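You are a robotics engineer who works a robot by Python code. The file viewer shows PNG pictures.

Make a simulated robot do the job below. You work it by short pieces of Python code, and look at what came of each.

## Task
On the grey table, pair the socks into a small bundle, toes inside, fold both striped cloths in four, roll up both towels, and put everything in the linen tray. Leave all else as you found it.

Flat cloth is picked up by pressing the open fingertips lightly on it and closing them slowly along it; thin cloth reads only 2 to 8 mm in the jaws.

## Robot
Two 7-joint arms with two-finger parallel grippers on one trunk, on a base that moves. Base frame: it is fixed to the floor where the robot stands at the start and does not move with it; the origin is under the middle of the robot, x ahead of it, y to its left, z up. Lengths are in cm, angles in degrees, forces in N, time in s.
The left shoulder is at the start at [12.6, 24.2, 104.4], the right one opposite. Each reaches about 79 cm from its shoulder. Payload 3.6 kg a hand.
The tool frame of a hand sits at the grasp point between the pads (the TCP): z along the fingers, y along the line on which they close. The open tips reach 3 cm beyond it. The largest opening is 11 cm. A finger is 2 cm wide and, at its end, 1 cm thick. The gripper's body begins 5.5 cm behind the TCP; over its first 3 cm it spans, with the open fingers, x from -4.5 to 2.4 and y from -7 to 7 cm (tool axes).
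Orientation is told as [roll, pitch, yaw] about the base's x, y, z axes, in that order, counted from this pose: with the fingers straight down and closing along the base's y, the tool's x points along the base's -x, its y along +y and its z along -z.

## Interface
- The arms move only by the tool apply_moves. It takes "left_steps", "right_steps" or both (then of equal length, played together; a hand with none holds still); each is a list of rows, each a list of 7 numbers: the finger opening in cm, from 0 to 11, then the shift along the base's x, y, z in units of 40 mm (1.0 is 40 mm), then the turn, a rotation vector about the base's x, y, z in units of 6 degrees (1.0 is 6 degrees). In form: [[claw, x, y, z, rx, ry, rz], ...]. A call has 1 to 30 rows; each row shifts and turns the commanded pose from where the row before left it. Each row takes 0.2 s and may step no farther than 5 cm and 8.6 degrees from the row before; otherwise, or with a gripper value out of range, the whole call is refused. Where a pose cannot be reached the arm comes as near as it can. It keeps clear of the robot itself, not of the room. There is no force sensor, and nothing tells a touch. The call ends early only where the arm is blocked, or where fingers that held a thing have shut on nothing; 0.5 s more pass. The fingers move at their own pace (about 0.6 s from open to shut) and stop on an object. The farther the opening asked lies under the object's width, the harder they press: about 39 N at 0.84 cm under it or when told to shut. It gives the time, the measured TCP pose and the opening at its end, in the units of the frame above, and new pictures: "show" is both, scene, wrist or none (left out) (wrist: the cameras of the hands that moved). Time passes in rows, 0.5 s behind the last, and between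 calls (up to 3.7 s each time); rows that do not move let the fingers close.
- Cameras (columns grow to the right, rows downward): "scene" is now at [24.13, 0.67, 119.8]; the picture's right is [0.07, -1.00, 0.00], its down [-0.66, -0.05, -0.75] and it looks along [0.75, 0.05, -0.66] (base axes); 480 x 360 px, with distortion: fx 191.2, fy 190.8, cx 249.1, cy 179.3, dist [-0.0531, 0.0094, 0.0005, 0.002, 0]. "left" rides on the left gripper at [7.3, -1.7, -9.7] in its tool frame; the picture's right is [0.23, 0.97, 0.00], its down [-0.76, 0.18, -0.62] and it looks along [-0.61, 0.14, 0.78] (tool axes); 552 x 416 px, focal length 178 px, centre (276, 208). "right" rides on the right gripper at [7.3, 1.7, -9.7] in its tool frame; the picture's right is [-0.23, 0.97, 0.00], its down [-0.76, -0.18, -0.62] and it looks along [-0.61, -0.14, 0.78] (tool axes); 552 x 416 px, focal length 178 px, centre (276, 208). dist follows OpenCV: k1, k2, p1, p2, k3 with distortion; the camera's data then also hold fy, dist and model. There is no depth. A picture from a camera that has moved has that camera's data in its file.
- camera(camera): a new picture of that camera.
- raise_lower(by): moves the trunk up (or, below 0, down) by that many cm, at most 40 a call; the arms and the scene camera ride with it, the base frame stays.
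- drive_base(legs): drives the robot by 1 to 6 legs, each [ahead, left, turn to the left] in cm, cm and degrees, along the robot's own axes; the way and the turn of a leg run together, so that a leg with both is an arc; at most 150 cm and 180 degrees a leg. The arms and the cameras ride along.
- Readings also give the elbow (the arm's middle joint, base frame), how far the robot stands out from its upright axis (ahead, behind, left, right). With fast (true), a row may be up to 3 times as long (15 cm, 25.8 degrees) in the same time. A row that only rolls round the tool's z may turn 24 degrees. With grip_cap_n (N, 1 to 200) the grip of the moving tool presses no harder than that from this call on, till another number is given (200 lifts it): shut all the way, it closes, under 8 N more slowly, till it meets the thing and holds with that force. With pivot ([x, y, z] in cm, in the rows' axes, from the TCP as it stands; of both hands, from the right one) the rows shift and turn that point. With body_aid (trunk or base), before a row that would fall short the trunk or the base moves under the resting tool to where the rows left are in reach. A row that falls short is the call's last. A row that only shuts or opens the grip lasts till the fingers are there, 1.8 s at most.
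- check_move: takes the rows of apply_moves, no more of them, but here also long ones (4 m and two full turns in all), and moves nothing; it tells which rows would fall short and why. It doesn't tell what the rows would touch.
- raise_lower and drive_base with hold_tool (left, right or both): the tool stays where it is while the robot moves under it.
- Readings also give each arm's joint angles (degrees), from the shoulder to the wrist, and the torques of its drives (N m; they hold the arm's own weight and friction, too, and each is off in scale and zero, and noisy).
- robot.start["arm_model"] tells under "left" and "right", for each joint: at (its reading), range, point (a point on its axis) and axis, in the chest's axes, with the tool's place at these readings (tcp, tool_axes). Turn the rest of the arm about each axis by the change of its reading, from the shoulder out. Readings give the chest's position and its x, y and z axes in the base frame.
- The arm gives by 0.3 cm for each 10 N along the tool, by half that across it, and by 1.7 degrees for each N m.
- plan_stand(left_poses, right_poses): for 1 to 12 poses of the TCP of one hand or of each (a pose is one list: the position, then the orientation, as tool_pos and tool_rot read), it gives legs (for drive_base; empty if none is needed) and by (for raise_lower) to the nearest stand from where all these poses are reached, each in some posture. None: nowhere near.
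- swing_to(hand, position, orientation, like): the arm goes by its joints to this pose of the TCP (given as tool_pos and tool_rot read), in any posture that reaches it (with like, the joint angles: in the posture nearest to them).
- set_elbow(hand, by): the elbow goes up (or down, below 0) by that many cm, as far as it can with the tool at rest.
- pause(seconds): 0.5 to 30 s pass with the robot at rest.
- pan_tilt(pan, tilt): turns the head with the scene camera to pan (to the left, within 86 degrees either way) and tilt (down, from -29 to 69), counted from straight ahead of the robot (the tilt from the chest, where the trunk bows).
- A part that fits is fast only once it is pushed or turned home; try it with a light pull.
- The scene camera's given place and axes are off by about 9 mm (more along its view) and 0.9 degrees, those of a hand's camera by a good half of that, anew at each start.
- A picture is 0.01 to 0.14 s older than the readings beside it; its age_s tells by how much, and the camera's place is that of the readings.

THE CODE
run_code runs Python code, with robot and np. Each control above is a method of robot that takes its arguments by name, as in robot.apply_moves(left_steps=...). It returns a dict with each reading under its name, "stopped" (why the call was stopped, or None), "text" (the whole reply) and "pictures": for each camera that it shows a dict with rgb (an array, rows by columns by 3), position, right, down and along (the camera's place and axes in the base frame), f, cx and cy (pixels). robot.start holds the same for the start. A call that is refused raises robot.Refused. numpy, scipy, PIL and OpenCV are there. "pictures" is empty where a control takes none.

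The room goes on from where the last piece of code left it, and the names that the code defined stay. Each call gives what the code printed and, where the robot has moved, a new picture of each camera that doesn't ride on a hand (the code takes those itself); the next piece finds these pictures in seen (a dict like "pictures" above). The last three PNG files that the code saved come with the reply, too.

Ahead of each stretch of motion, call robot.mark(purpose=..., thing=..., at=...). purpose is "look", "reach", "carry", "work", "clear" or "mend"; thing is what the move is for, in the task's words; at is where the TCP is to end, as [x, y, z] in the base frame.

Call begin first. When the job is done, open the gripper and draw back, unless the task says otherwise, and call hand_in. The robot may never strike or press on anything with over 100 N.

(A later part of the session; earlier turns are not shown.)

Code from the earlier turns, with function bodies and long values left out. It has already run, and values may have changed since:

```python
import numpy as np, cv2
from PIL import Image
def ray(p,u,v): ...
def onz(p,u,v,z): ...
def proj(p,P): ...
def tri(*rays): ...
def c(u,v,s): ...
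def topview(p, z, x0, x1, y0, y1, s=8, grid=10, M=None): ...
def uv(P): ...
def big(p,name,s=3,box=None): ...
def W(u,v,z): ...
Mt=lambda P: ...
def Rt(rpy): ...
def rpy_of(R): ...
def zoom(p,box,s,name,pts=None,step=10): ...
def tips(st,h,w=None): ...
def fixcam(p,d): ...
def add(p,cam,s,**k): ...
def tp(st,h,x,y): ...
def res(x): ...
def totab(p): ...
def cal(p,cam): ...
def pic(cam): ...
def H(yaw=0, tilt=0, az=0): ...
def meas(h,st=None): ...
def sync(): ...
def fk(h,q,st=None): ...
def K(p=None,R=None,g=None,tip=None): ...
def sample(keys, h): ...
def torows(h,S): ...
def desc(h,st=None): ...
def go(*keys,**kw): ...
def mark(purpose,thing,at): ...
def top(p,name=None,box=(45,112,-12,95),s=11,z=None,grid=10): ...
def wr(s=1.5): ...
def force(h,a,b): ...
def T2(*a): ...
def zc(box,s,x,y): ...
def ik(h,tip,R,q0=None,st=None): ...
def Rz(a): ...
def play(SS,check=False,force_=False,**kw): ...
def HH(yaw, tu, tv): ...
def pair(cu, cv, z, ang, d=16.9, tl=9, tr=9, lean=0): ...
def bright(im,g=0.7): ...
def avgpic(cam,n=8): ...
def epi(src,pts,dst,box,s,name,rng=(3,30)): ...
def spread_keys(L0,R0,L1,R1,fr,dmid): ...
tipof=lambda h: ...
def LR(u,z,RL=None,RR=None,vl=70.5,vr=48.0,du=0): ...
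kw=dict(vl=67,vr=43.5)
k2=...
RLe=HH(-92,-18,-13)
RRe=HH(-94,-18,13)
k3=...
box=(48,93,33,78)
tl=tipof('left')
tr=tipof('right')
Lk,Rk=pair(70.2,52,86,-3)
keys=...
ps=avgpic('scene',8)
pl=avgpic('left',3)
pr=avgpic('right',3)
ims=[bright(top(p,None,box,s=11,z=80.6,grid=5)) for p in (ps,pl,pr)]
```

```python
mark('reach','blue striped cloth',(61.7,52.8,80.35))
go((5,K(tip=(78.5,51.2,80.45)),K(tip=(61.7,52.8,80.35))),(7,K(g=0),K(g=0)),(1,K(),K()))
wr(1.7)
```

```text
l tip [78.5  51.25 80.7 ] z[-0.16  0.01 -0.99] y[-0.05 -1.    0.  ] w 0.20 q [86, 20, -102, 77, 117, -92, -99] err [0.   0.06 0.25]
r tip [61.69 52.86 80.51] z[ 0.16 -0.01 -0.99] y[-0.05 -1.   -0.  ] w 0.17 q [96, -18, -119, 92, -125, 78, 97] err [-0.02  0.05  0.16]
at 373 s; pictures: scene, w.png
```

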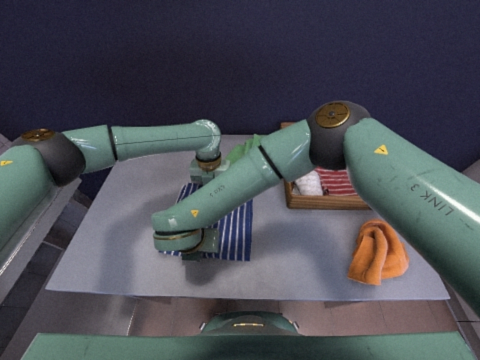

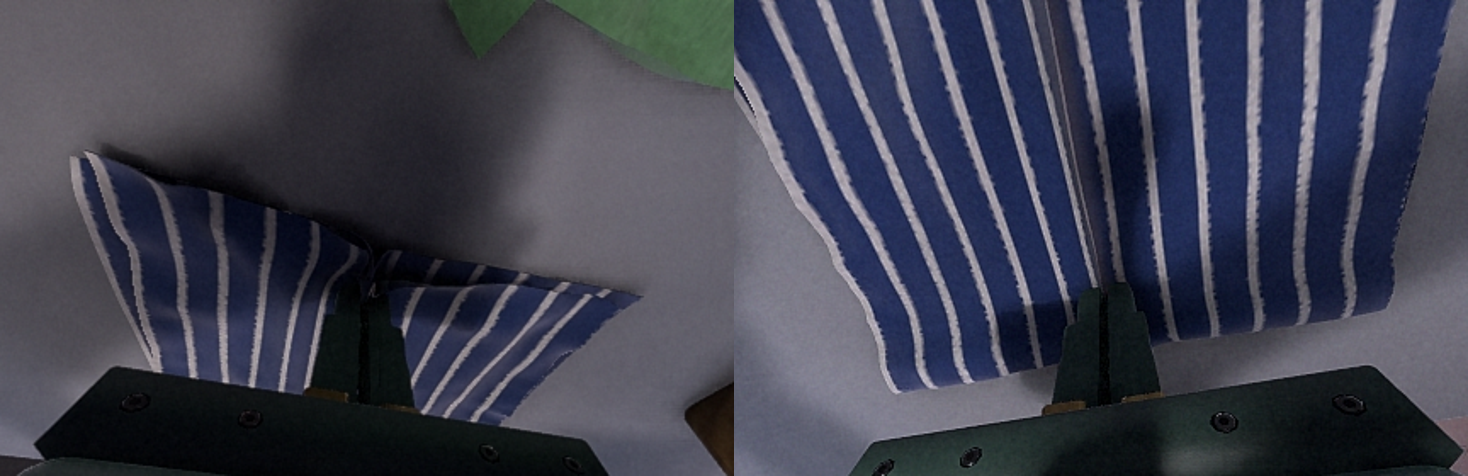

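```python
mark('work','blue striped cloth',(61.7,52.8,97.5))
go((3,K(tip=(78.5,51.2,84)),K(tip=(61.7,52.8,84))),(6,*pair(70.1,52,97.5,-5.4,d=16.8)))
ps=avgpic('scene',5);big(ps,'s.png',3);wr(1.7)
```

```text
l tip [78.48 51.34 97.6 ] z[-0.16  0.01 -0.99] y[-0.09 -1.    0.  ] w 0.20 q [105, 24, -98, 86, 139, -109, -90] err [0.02 0.14 0.1 ]
r tip [61.71 52.82 97.51] z[ 0.15 -0.01 -0.99] y[-0.1 -1.  -0. ] w 0.17 q [113, -12, -100, 100, -114, 94, 89] err [-0.01  0.02  0.02]
at 376 s; pictures: scene, s.png, w.png
```

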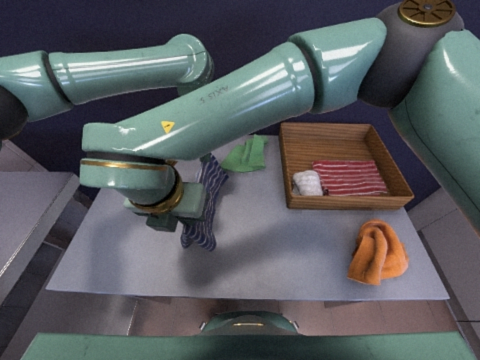

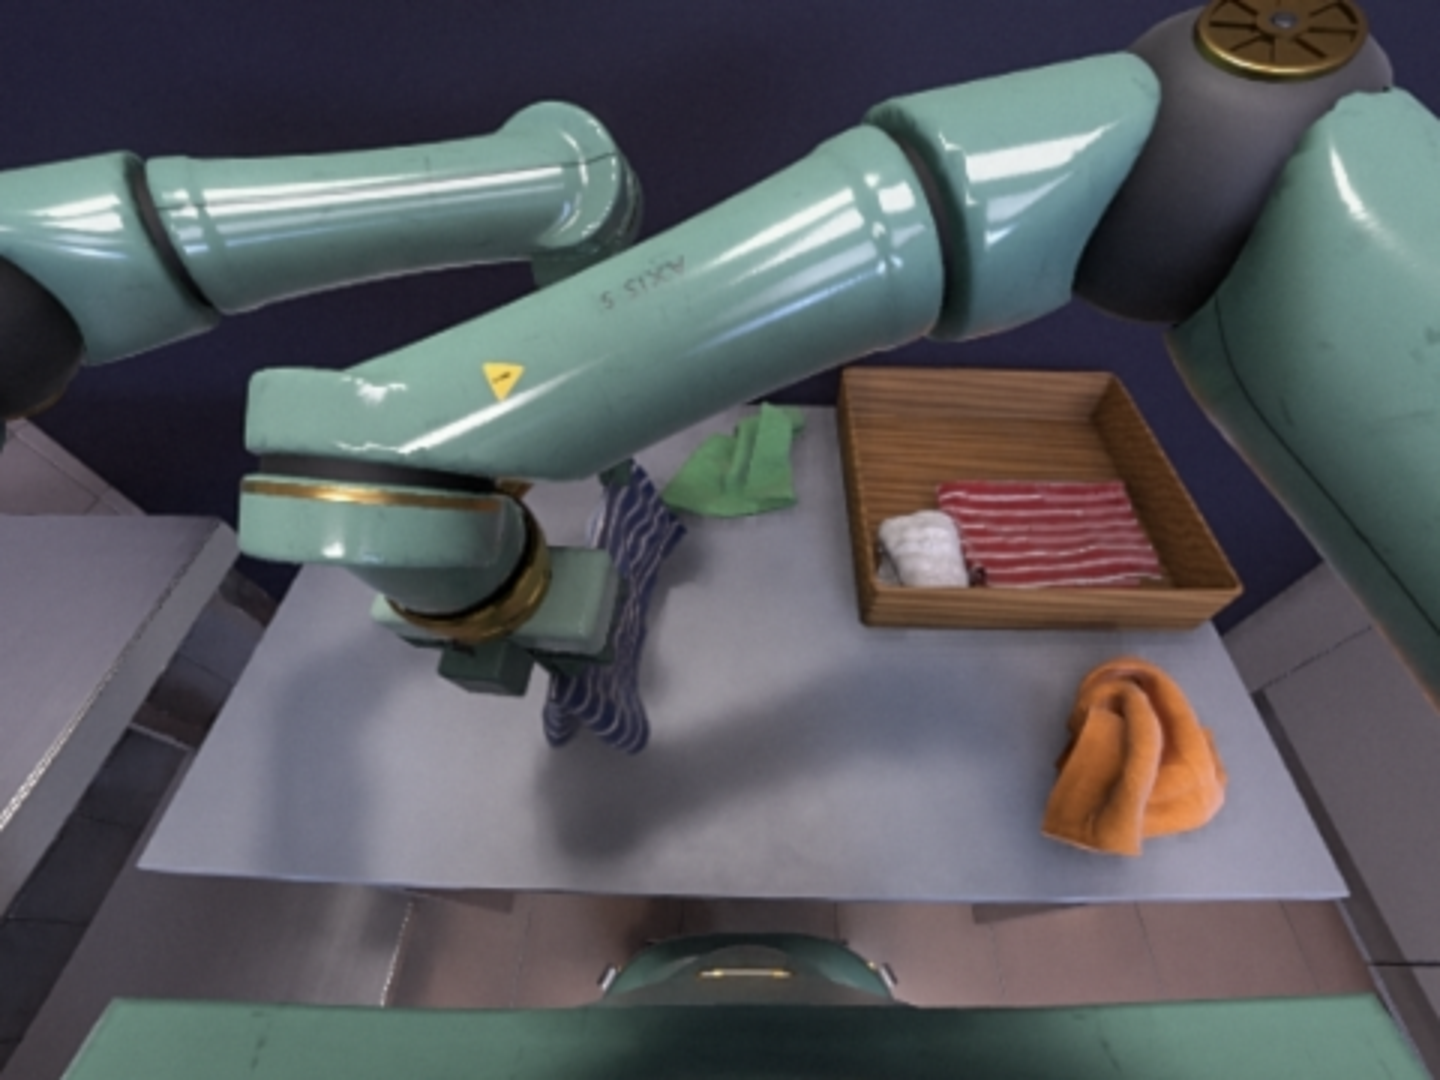

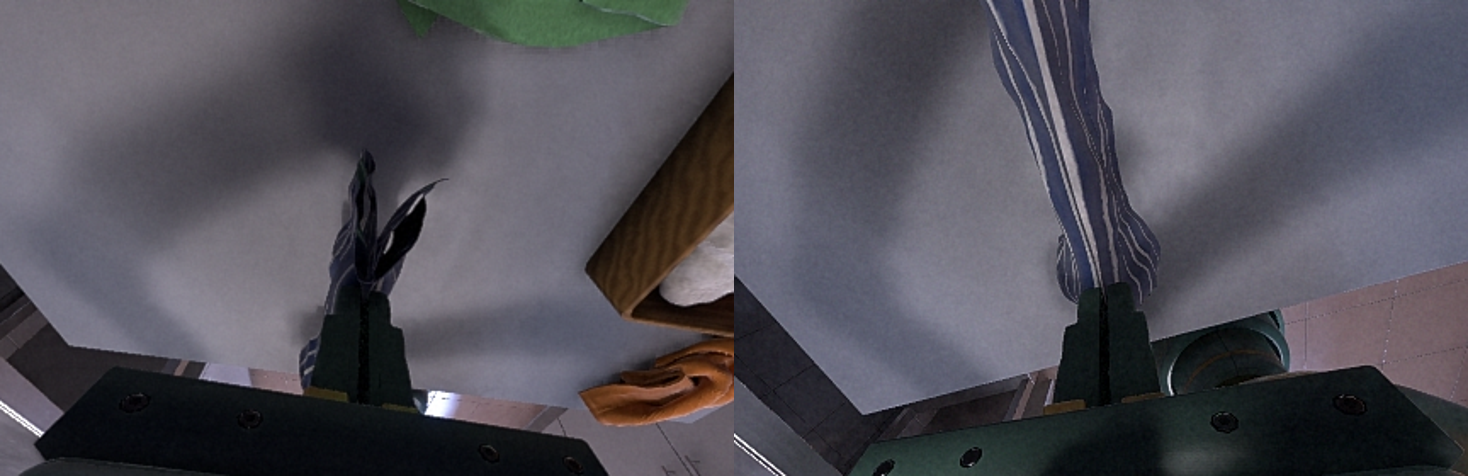

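```python
keys=[(5,*pair(70,46,101,22,d=16.8)),(5,*pair(68.5,38,103,56,d=16.8)),(5,*pair(67,31,103,90,d=16.8))]
go(*keys,check=True)
mark('carry','blue striped cloth',(67,-1.5,103))
go(*keys)
ST=robot.drive_base(legs=[[0,-24,0]]);sync();print(ST['text'][:300]);print(tipof('left'),tipof('right'))
ps=avgpic('scene',5);big(ps,'s.png',3);wr(1.7)
```

```text
rows 15 max step 2.6 cm 6.8 deg every row is in reach
l tip [ 67.06  39.48 103.09] z[-0.   -0.15 -0.99] y[1. 0. 0.] w 0.20 q [133, 13, -115, 112, 137, -66, 12] err [0.06 0.07 0.09]
r tip [ 66.92  22.64 103.02] z[-0.    0.16 -0.99] y[ 1.   -0.   -0.01] w 0.17 q [126, 54, -109, 128, -98, 89, -45] err [-0.06  0.04  0.02]
time: 381.7
left_tool_pos: [68.92, -5.05, 106.11]
left_tool_rot: [0.0, -9.0, -107.9]
left_gripper_width: 0.2
left_joint angles: [133.2, 13.2, -114.6, 112.1, 137.5, -66.3, 12.2]
left_joint torques: [13.7, 1.51, 4.99, -3.62, -0.13, -0.02, -0.02]
left_elbow: [73.1, 24.41, 135.61]
right_tool_pos: [63.42
[ 67.19115807  15.67371754 103.14693498] [ 67.07418127  -1.13121401 102.96695303]
at 382 s; pictures: scene, s.png, w.png
```

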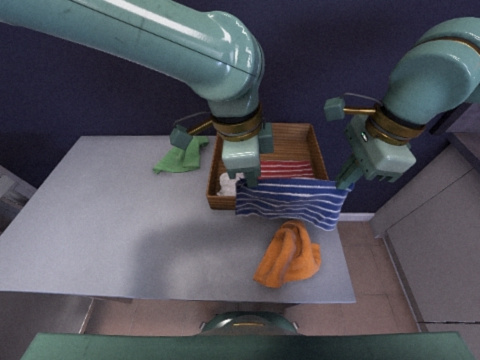

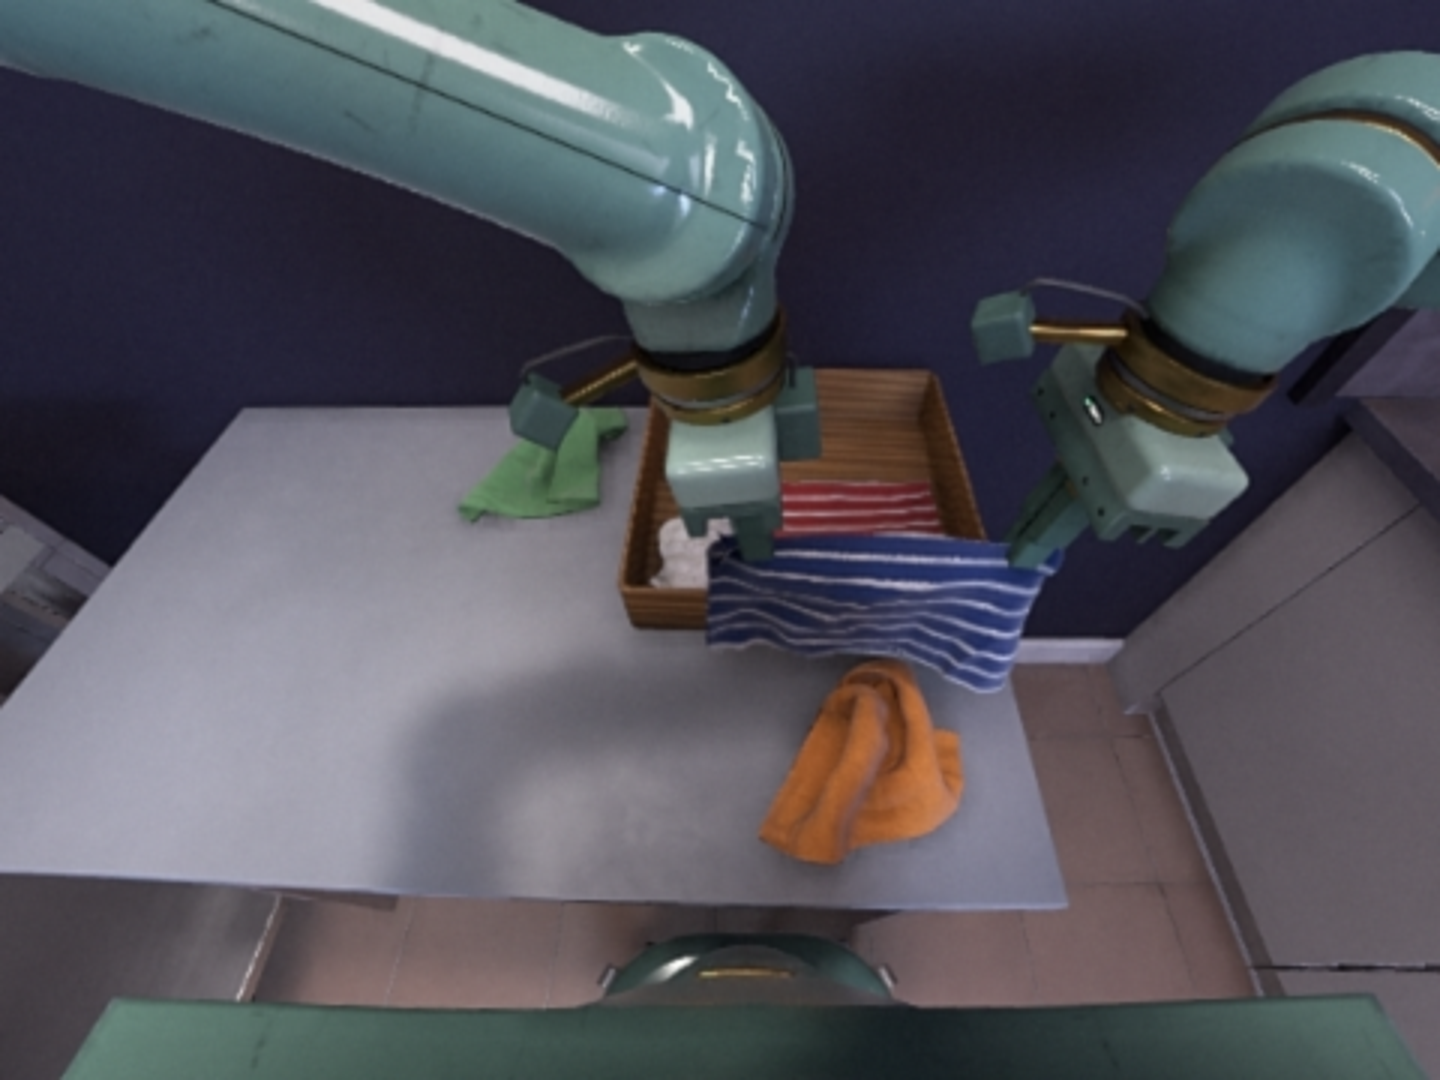

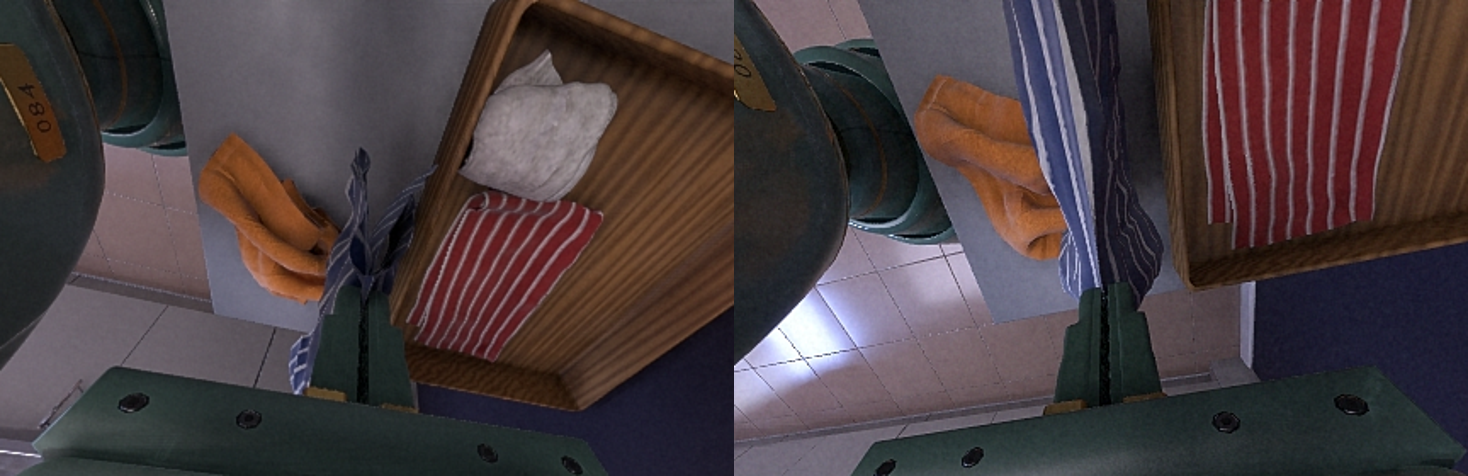

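```python
d=16.8
keys=[(4,*pair(68,6.8,98,90,d=d)),(4,*pair(74.5,6.7,96,90,d=d,lean=2)),(4,*pair(81,6.6,92.3,90,d=d,lean=4,tl=10)),(4,*pair(85.5,6.6,88.3,90,d=d,lean=5,tl=12)),(5,*pair(89.7,6.6,83.4,90,d=d,lean=6,tl=12))]
go(*keys,check=True)
mark('carry','blue striped cloth',(89.7,-1.8,83.4))
go(*keys)
ps=avgpic('scene',5);big(ps,'s.png',6,box=(190,100,370,240));wr(1.7)
```

```text
rows 21 max step 2.0 cm 0.6 deg every row is in reach
l tip [89.67 14.98 83.33] z[ 0.1  -0.21 -0.97] y[ 0.99 -0.    0.1 ] w 0.20 q [93, -2, -116, 47, 127, -65, -28] err [-0.01 -0.03 -0.07]
r tip [89.72 -1.83 83.36] z[ 0.1   0.16 -0.98] y[0.99 0.   0.1 ] w 0.17 q [94, 29, -112, 68, -99, 67, -71] err [ 0.02 -0.04 -0.04]
at 387 s; pictures: scene, s.png, w.png
```

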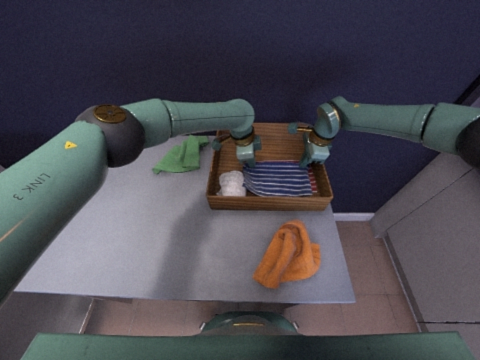

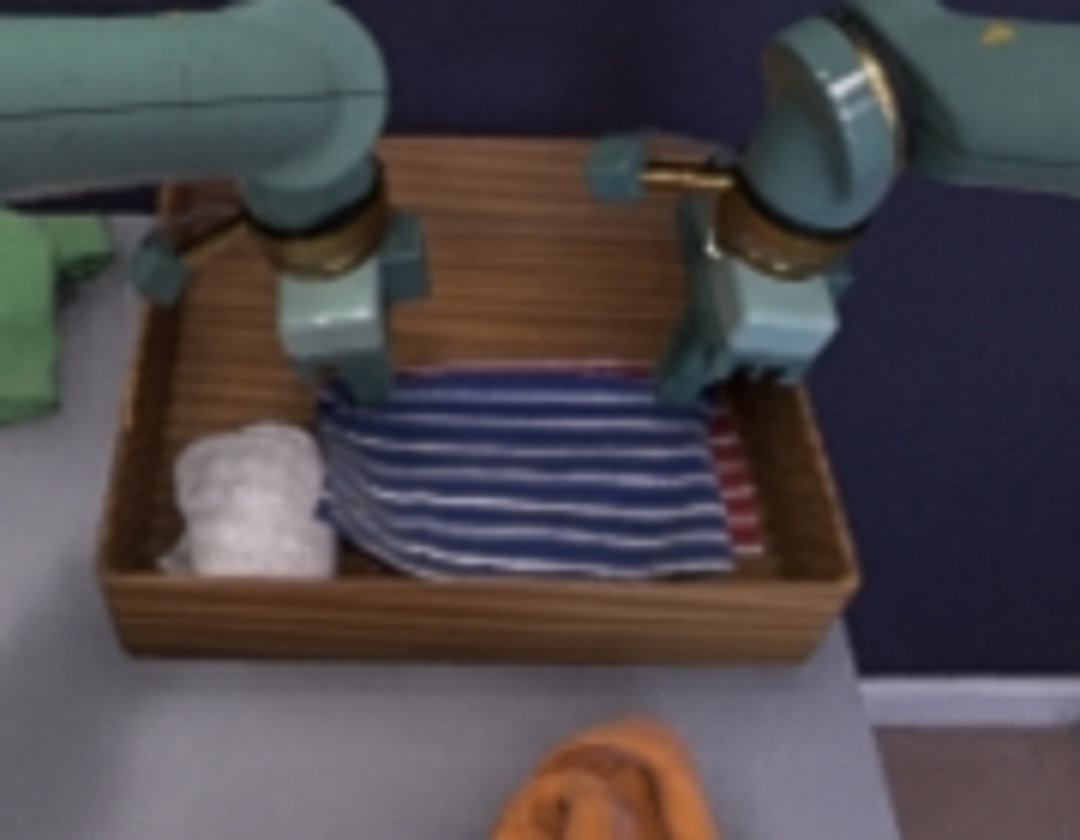

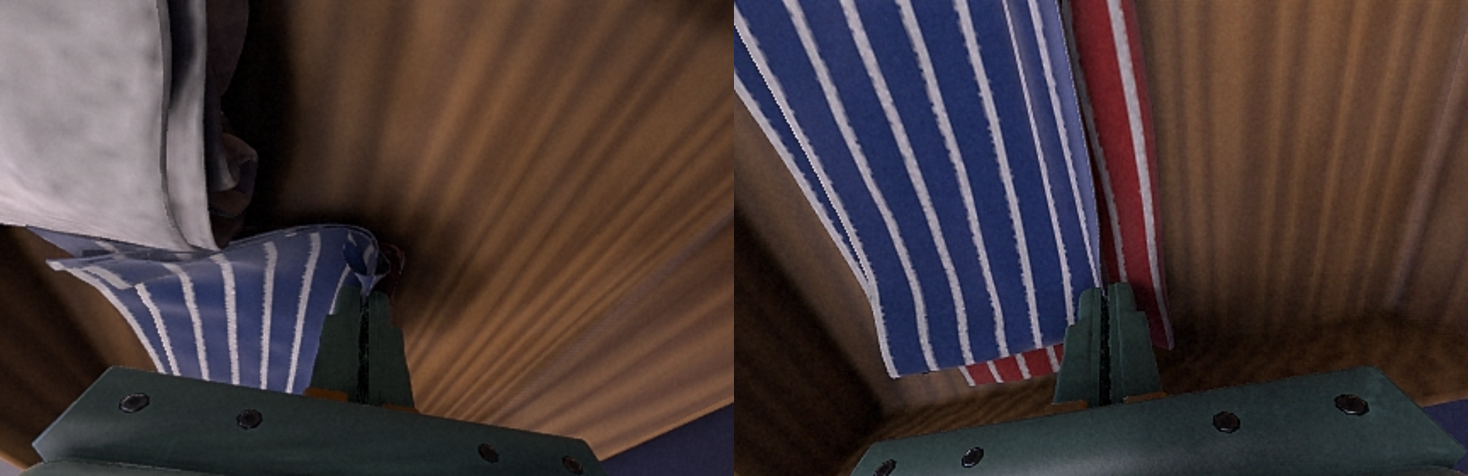

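```python
mark('carry','blue striped cloth',(90.3,-3.6,83.3))
go((3,*pair(89.6,5.4,85.5,90,d=d,lean=6,tl=13)),(3,*pair(90.3,4.8,83.3,90,d=d,lean=7,tl=14,tr=4)))
ps=avgpic('scene',5);big(ps,'s.png',6,box=(190,100,370,240));wr(1.7)
```

```text
l tip [90.26 13.09 83.3 ] z[ 0.12 -0.24 -0.96] y[ 0.99 -0.    0.12] w 0.20 q [92, -4, -114, 43, 126, -64, -30] err [-0.03 -0.1   0.  ]
r tip [90.32 -3.68 83.36] z[ 0.12  0.07 -0.99] y[0.99 0.   0.12] w 0.17 q [96, 28, -114, 68, -102, 68, -70] err [ 0.03 -0.08  0.06]
at 389 s; pictures: scene, s.png, w.png
```

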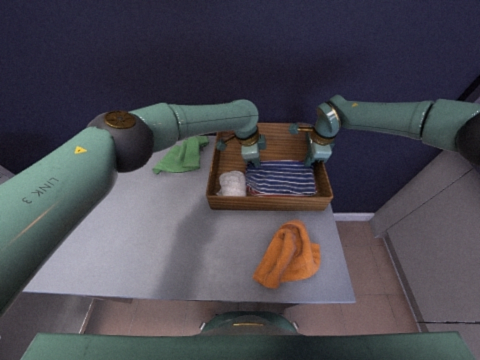

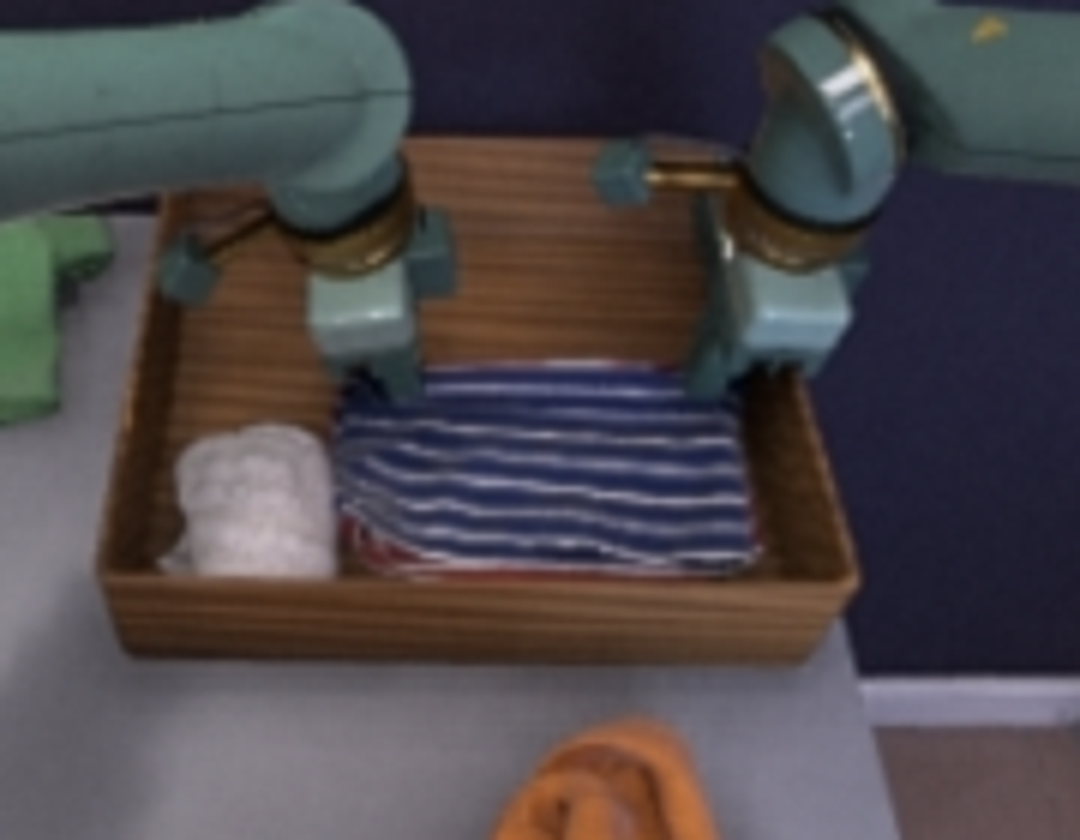

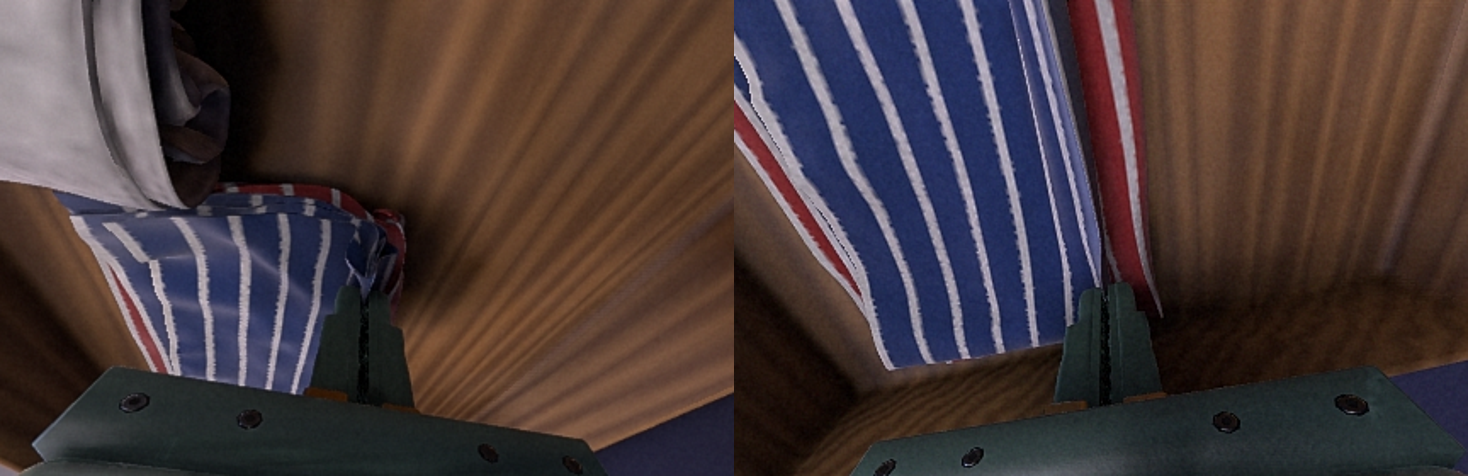

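```python
tl=tipof('left');tr=tipof('right')
mark('clear','blue striped cloth',tr+[1,0,8])
go((2,K(g=1.8),K(g=1.8)),(3,K(tip=tl+[1.2,0,3]),K(tip=tr+[1.2,0,3])),(7,K(tip=(79,19,100),R=H(-90,14,-70),g=3),K(tip=(76,-1,100),R=H(-90,8,60),g=3)))
ps=avgpic('scene',10);pl=avgpic('left',4);pr=avgpic('right',4)
big(ps,'s.png',6,box=(190,120,370,300));wr(1.7)
```

```text
l tip [79.04 18.9  99.98] z[ 0.08 -0.23 -0.97] y[1.   0.01 0.08] w 2.81 q [121, 19, -116, 96, 130, -66, -4] err [ 0.03 -0.1  -0.02]
r tip [76.02 -1.04 99.98] z[ 0.07  0.12 -0.99] y[ 1.   -0.    0.07] w 2.84 q [119, 45, -112, 112, -103, 84, -51] err [ 0.01 -0.03 -0.02]
at 397 s; pictures: scene, s.png, w.png
```

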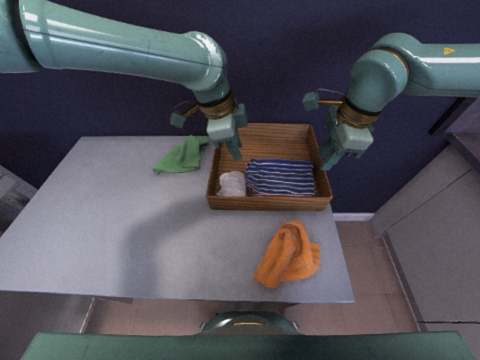

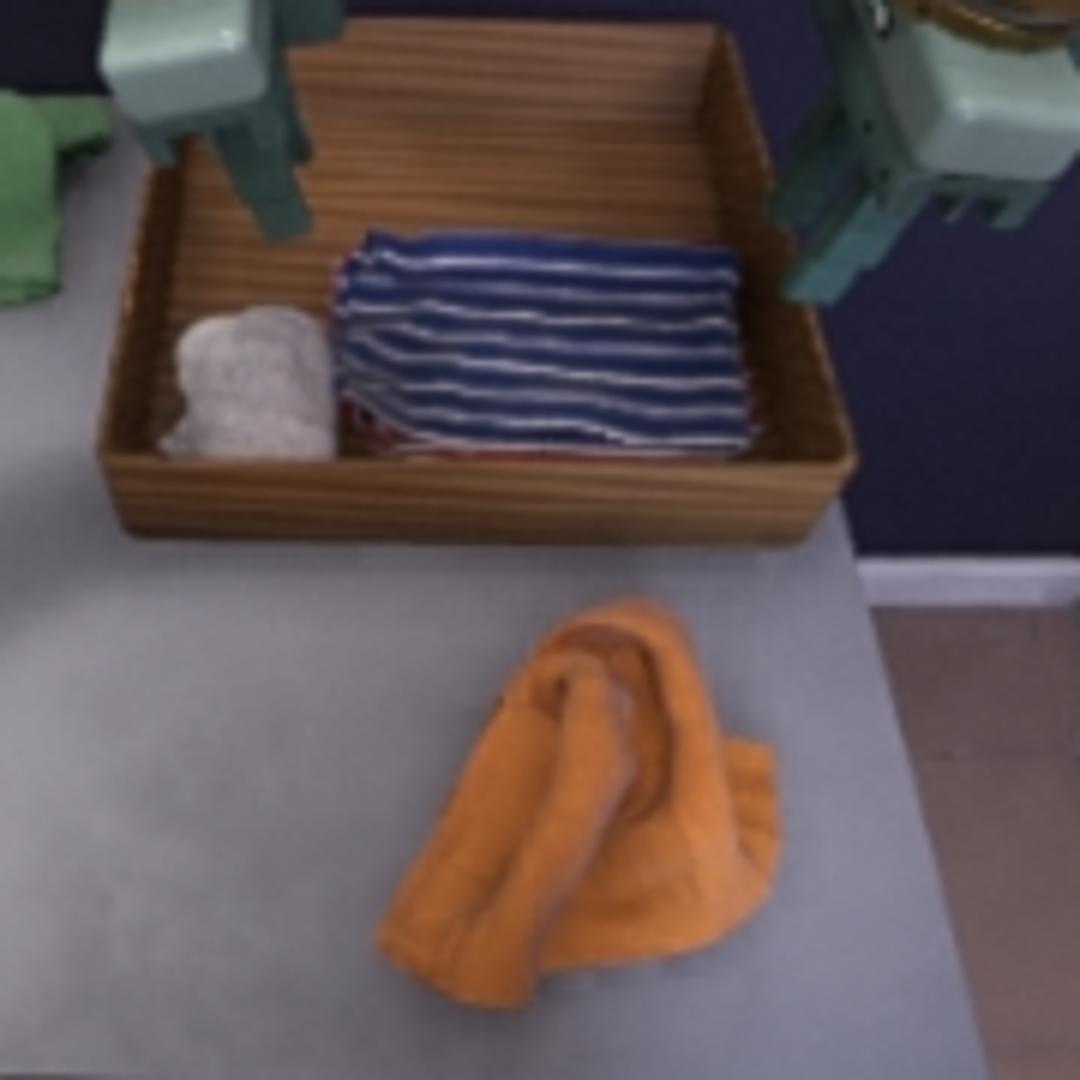

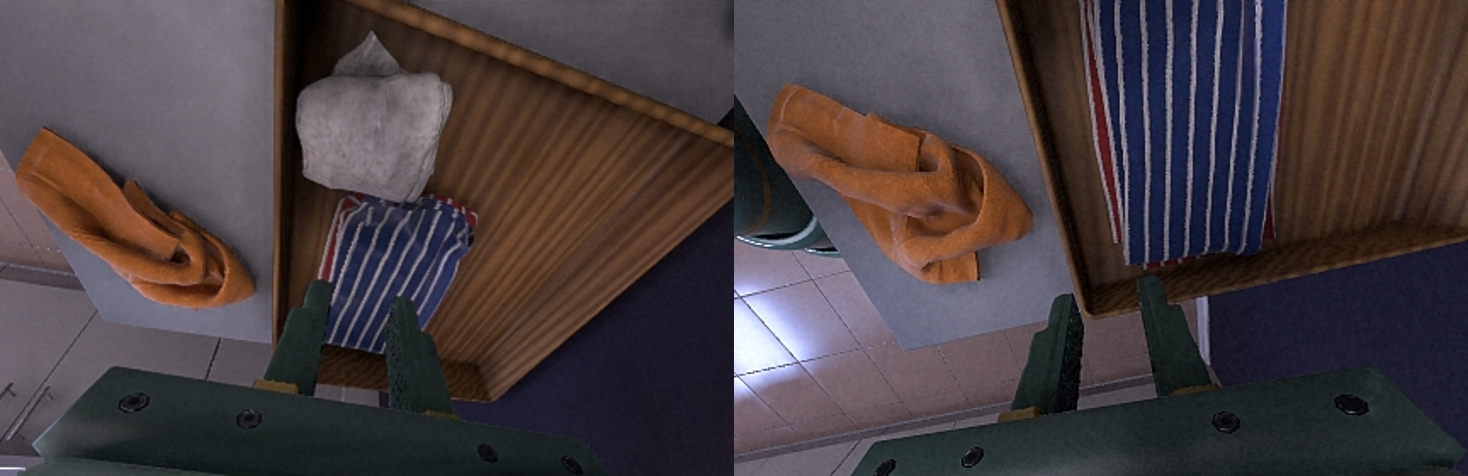

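```python
Image.fromarray(bright(zoom(pr,(70,35,245,180),8,None))).save('a.png')
Image.fromarray(bright(zoom(pl,(60,60,220,195),8,None))).save('b.png')
box=(48,74,-6,20)
ims=[bright(top(p,None,box,s=19,z=81.5,grid=5)) for p in (ps,pl,pr)]
Image.fromarray(np.hstack(ims)).save('c.png')
```

```text
at 397 s; pictures: a.png, b.png, c.png
```

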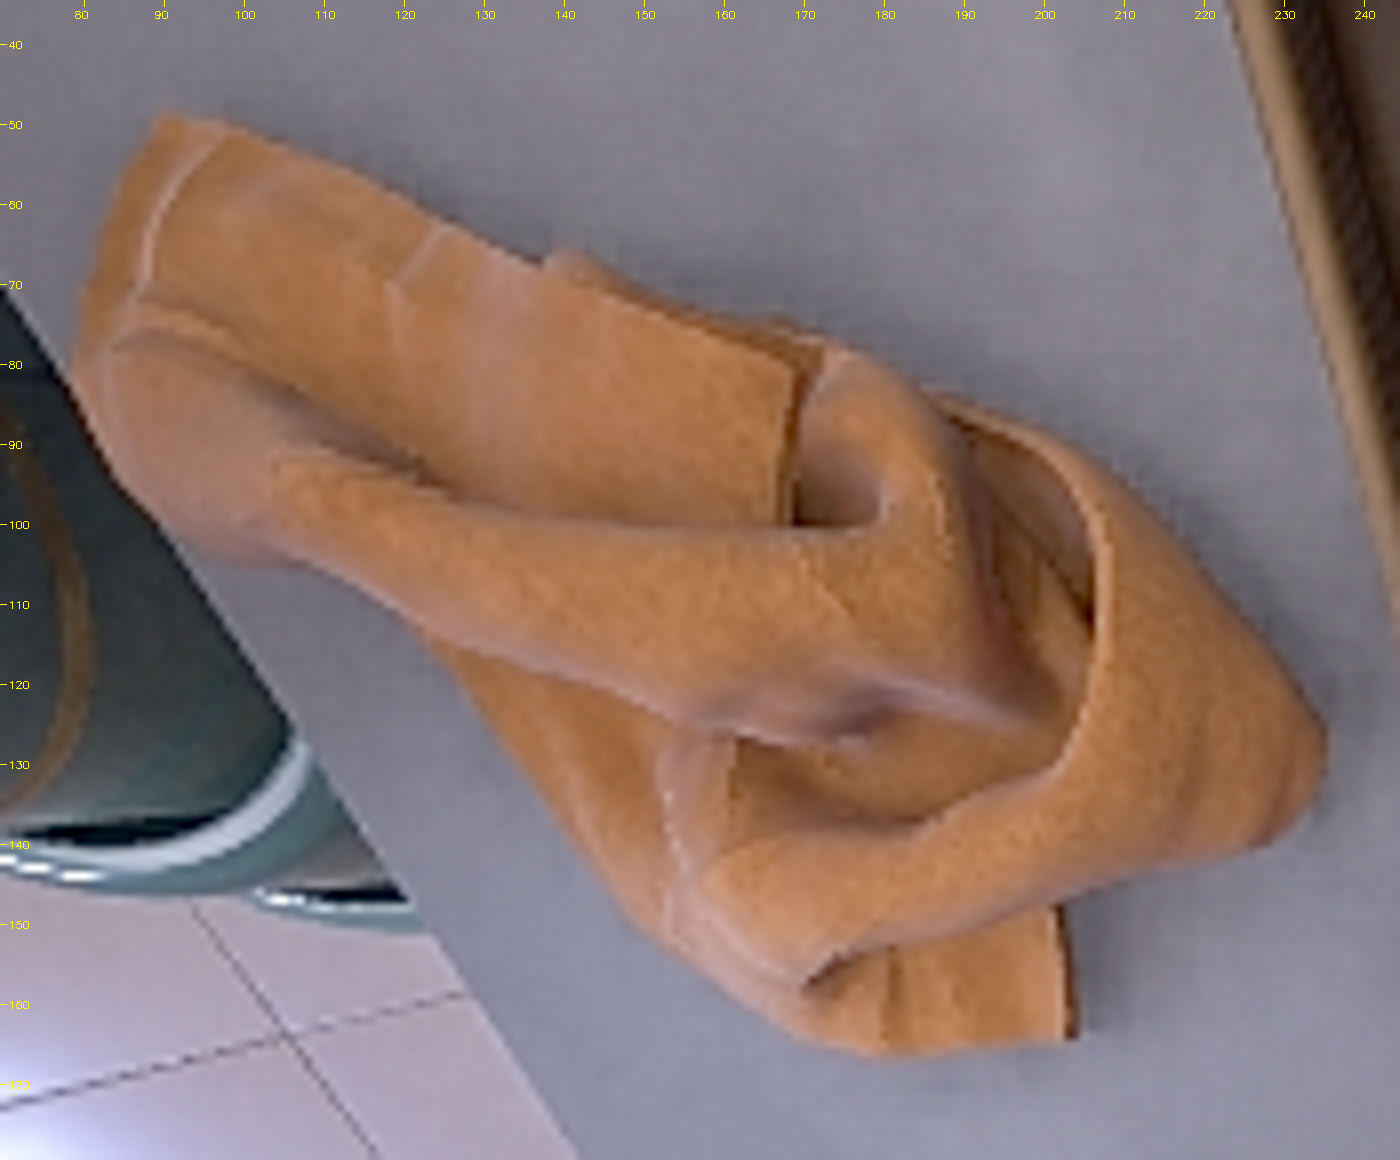

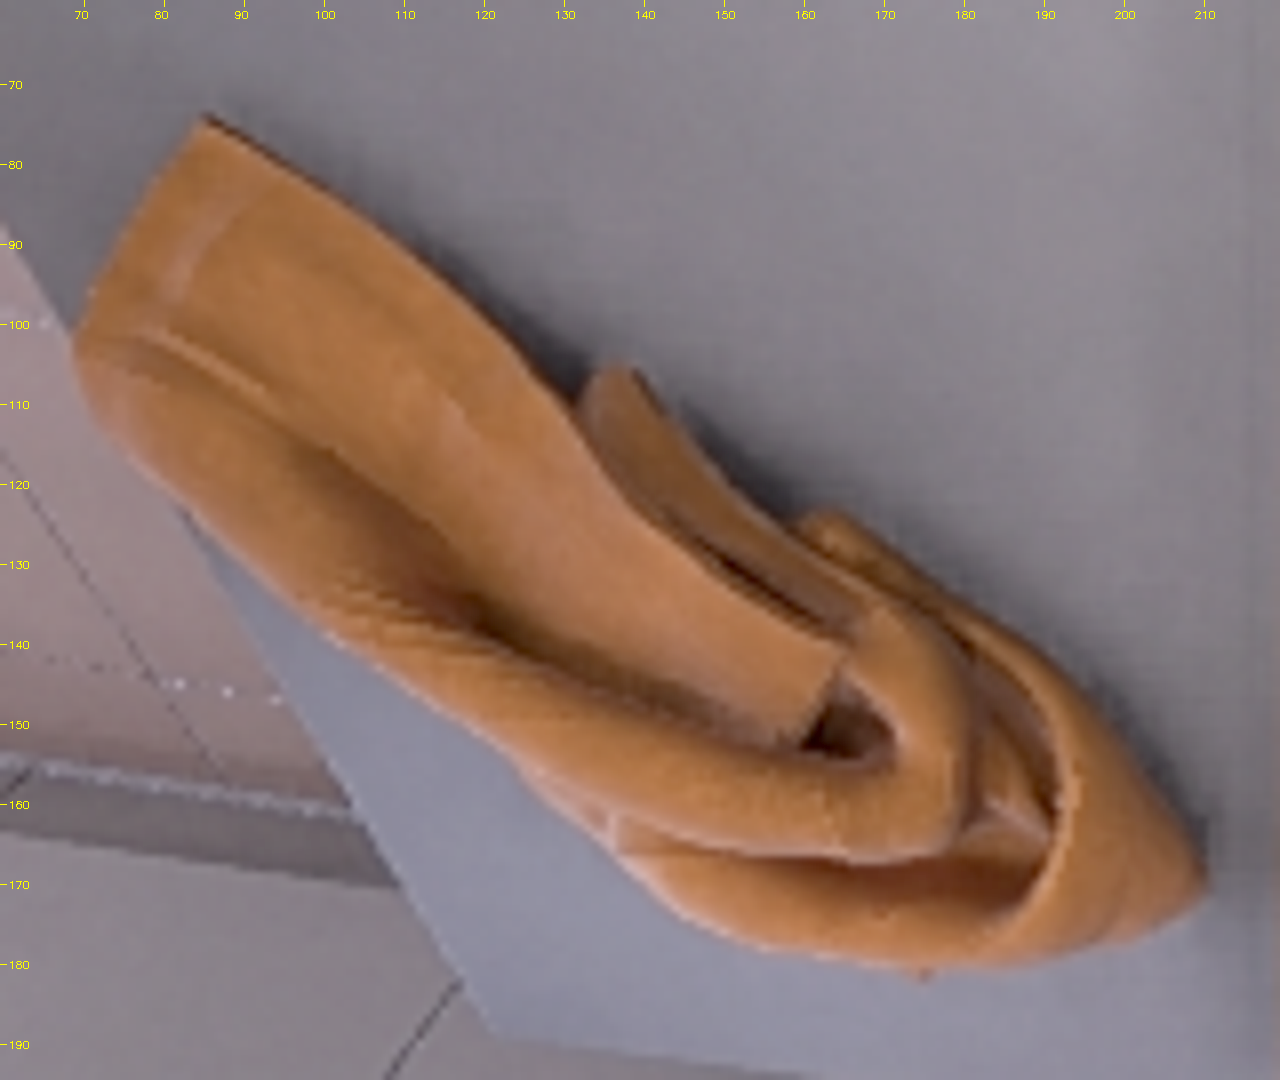

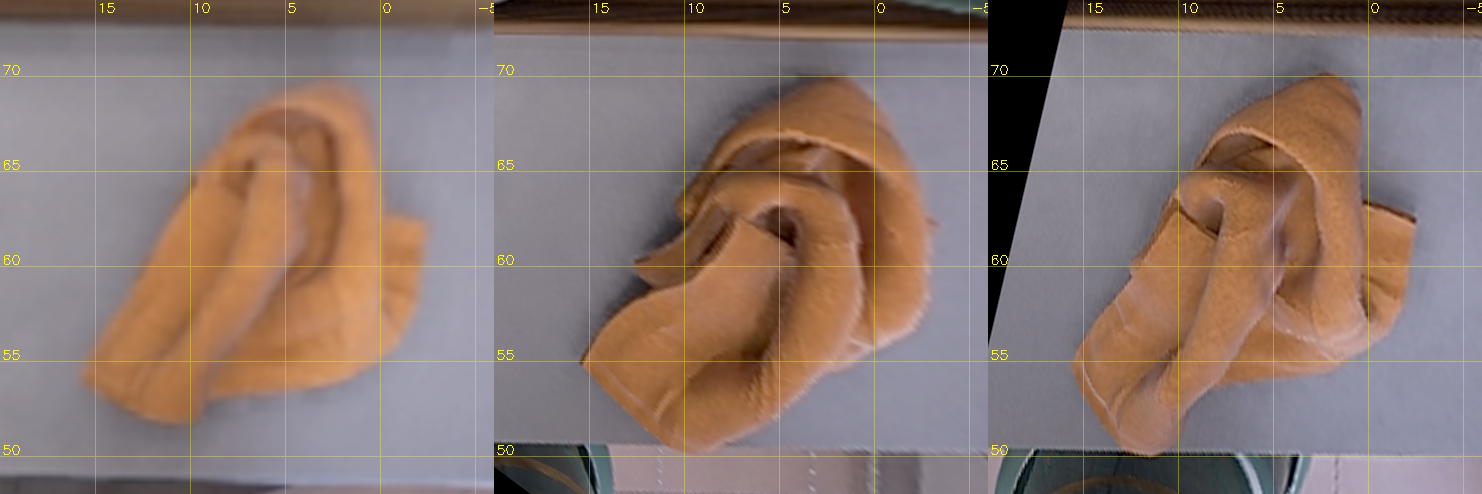

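```python
print(T2(('right',203,163.5),('scene',319.3,244)),onz(pr,203,163.5,80.6),onz(ps,319.3,244,80.6))
mark('reach','orange towel',(61.8,-1.1,86))
go((5,None,K(tip=(66,-2,95),R=H(-92,6,80),g=4)),(5,None,K(tip=(61.8,-1.3,86),R=H(-94,5,90),g=4.5)))
pr=avgpic('right',4)
a=top(pr,None,(52,72,-8,12),s=35,z=80.55,grid=2)
Image.fromarray(np.hstack([bright(a),bright(zoom(pr,(190,60,365,235),4,None))])).save('a.png')
```

```text
(array([62.3, -2.5, 81.4]), [0.21, 0.21]) [61.96025369 -2.50601641 80.6       ] [62.53084326 -3.07134265 80.6       ]
r tip [61.7  -1.34 85.96] z[-0.    0.09 -1.  ] y[ 1.   -0.06 -0.01] w 4.44 q [104, 50, -122, 136, -129, 74, -18] err [-0.08 -0.04 -0.04]
at 399 s; pictures: scene, a.png
```

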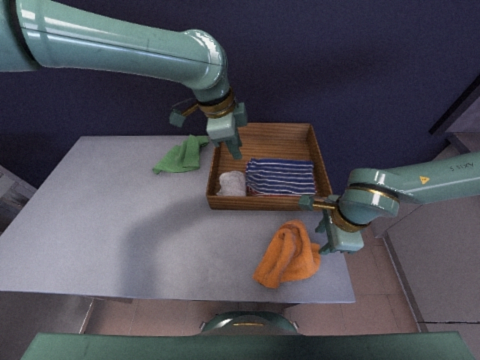

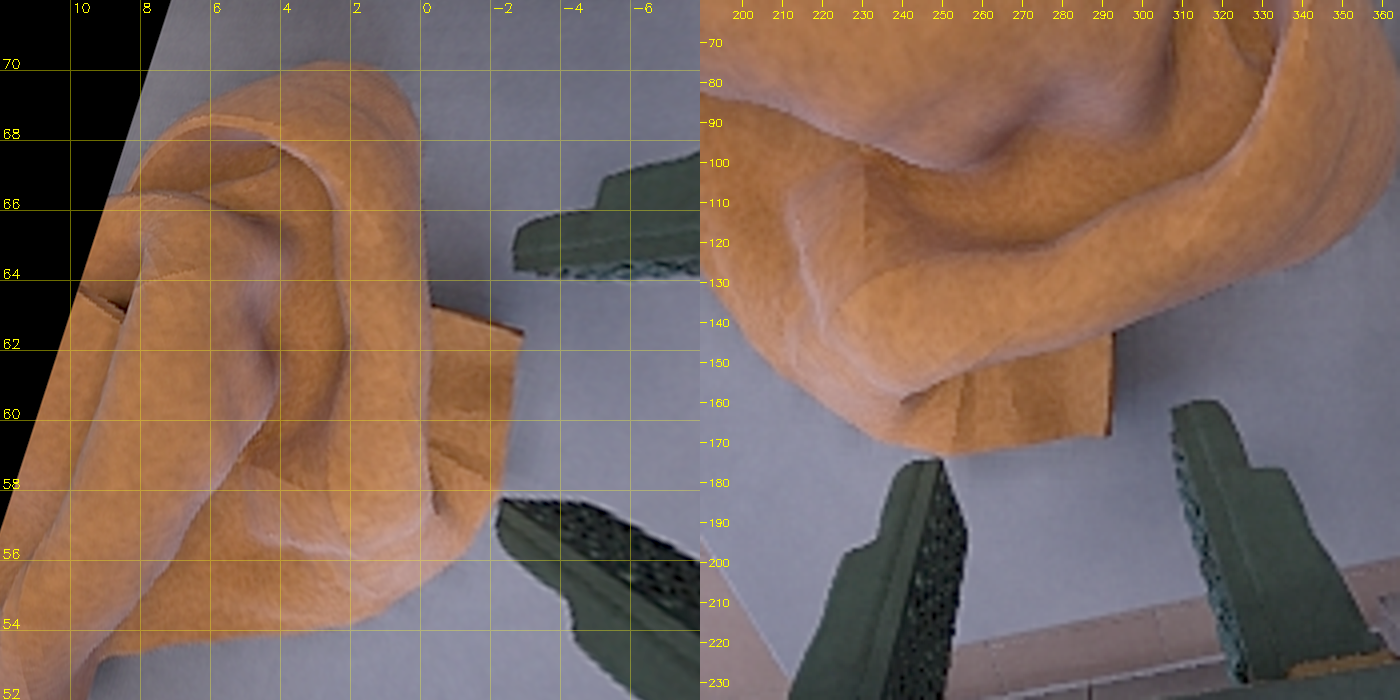

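```python
mark('reach','orange towel',(61.9,-1.5,80.25))
go((5,None,K(tip=(61.9,-1.5,80.25),R=H(-101,5,79),g=4.5)),(7,None,K(g=0)),(1,None,K()))
pr=avgpic('right',3)
Image.fromarray(bright(zoom(pr,(190,60,365,235),5,None))).save('a.png')
```

```text
r tip [61.84 -1.51 80.47] z[ 0.01  0.08 -1.  ] y[ 0.98 -0.19 -0.  ] w 0.87 q [95, 47, -124, 131, -138, 70, -8] err [-0.05  0.    0.22]
at 409 s; pictures: scene, a.png
```

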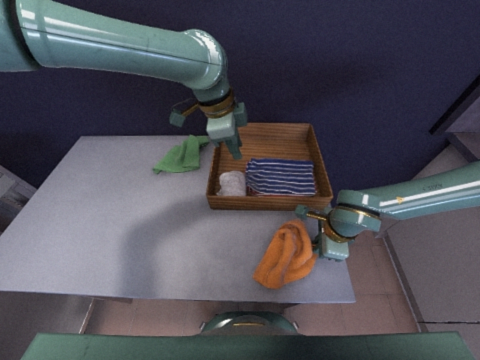

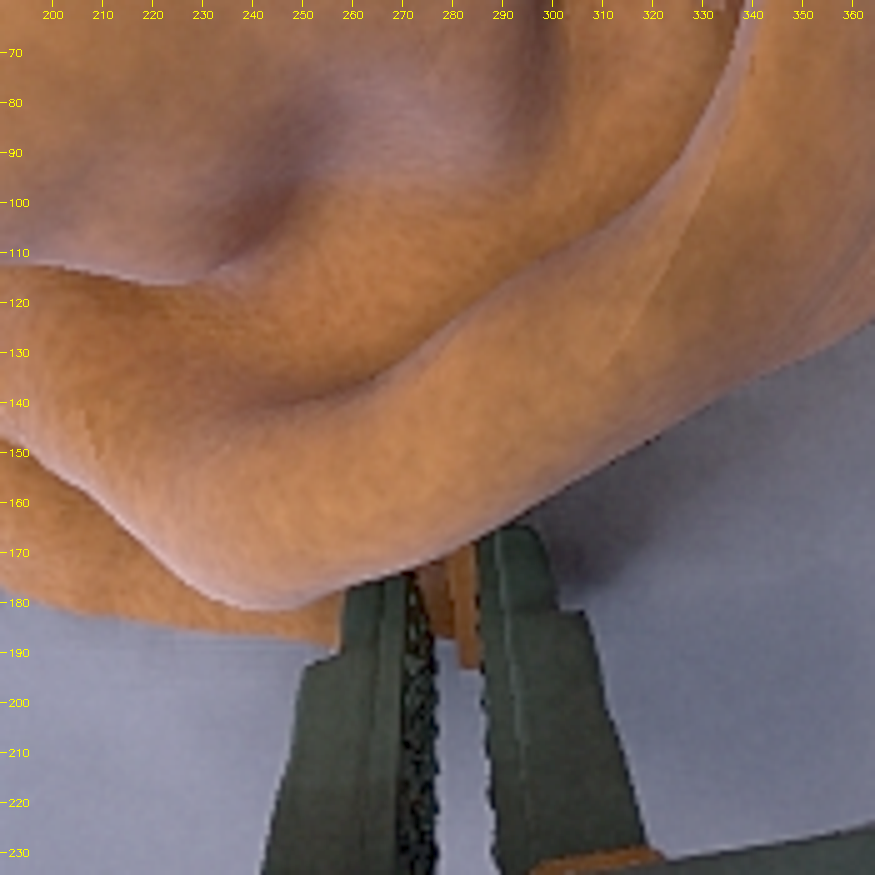

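```python
keys=[(4,'~',K(tip=(61.8,-1,86))),(7,K(tip=(72,28,101),R=H(-70,35,-60)),K(tip=(64,3,105),R=H(-100,12,50))),(8,K(tip=(68,28,104),R=H(-55,55,-55),g=3),K(tip=(72,10,124),R=H(-100,24,20)))]
go(*keys,check=True)
mark('work','orange towel',(72,10,124))
go(*keys)
ST=robot.pause(seconds=0.6)
ps=avgpic('scene',5);big(ps,'s.png',3);wr(1.7)
```

```text
rows 19 max step 3.1 cm 3.0 deg left hand would fall short: row 17, 18, 19 (row 17: joint 4 at its end (1 is at the shoulder); short by 0.7 cm and 3.0 degrees; the last pose is in reach with the trunk moved by 5.0 cm; with body_aid the robot looks for a place from which the rows are in reach)
Traceback (most recent call last):
  File "code120", line 5, in <module>
    go(*keys)
    ~~^^^^^^^
  File "code11", line 95, in go
    def go(*keys,**kw): return play({h:sample(keys,h) for h in('left','right')},**kw)
                               ~~~~^^^^^^^^^^^^^^^^^^^^^^^^^^^^^^^^^^^^^^^^^^^^^^^^^^
  File "code39", line 9, in play
    if 'every row is in reach' not in t: raise RuntimeError(t)
                                         ^^^^^^^^^^^^^^^^^^^^^
RuntimeError: left hand would fall short: row 17, 18, 19 (row 17: joint 4 at its end (1 is at the shoulder); short by 0.7 cm and 3.0 degrees; the last pose is in reach with the trunk moved by 5.0 cm; with body_aid the robot looks for a place from which the rows are in reach)
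at 409 s; pictures: scene
```

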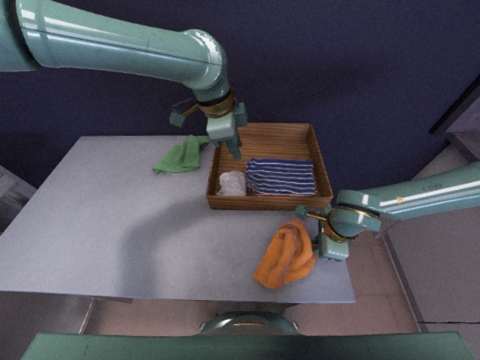

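```python
keys=[(4,'~',K(tip=(61.8,-1,86))),(7,K(tip=(76,26,101),R=H(-80,32,-70)),K(tip=(64,3,105),R=H(-100,12,50))),(8,K(tip=(73,27,102),R=H(-75,52,-75),g=3),K(tip=(72,10,124),R=H(-100,24,20)))]
mark('work','orange towel',(72,10,124))
go(*keys)
ST=robot.pause(seconds=0.6)
ps=avgpic('scene',5);big(ps,'s.png',3);wr(1.7)
```

```text
l tip [ 73.05  26.95 101.99] z[ 0.21 -0.76 -0.62] y[0.96 0.27 0.  ] w 2.81 q [111, 62, -112, 126, 117, -33, -17] err [ 0.03 -0.06 -0.01]
r tip [ 71.97   9.94 124.  ] z[ 0.38  0.14 -0.91] y[ 0.92 -0.2   0.35] w 0.38 q [144, 30, -93, 108, -99, 102, -32] err [-0.03 -0.06 -0.  ]
at 415 s; pictures: scene, s.png, w.png
```

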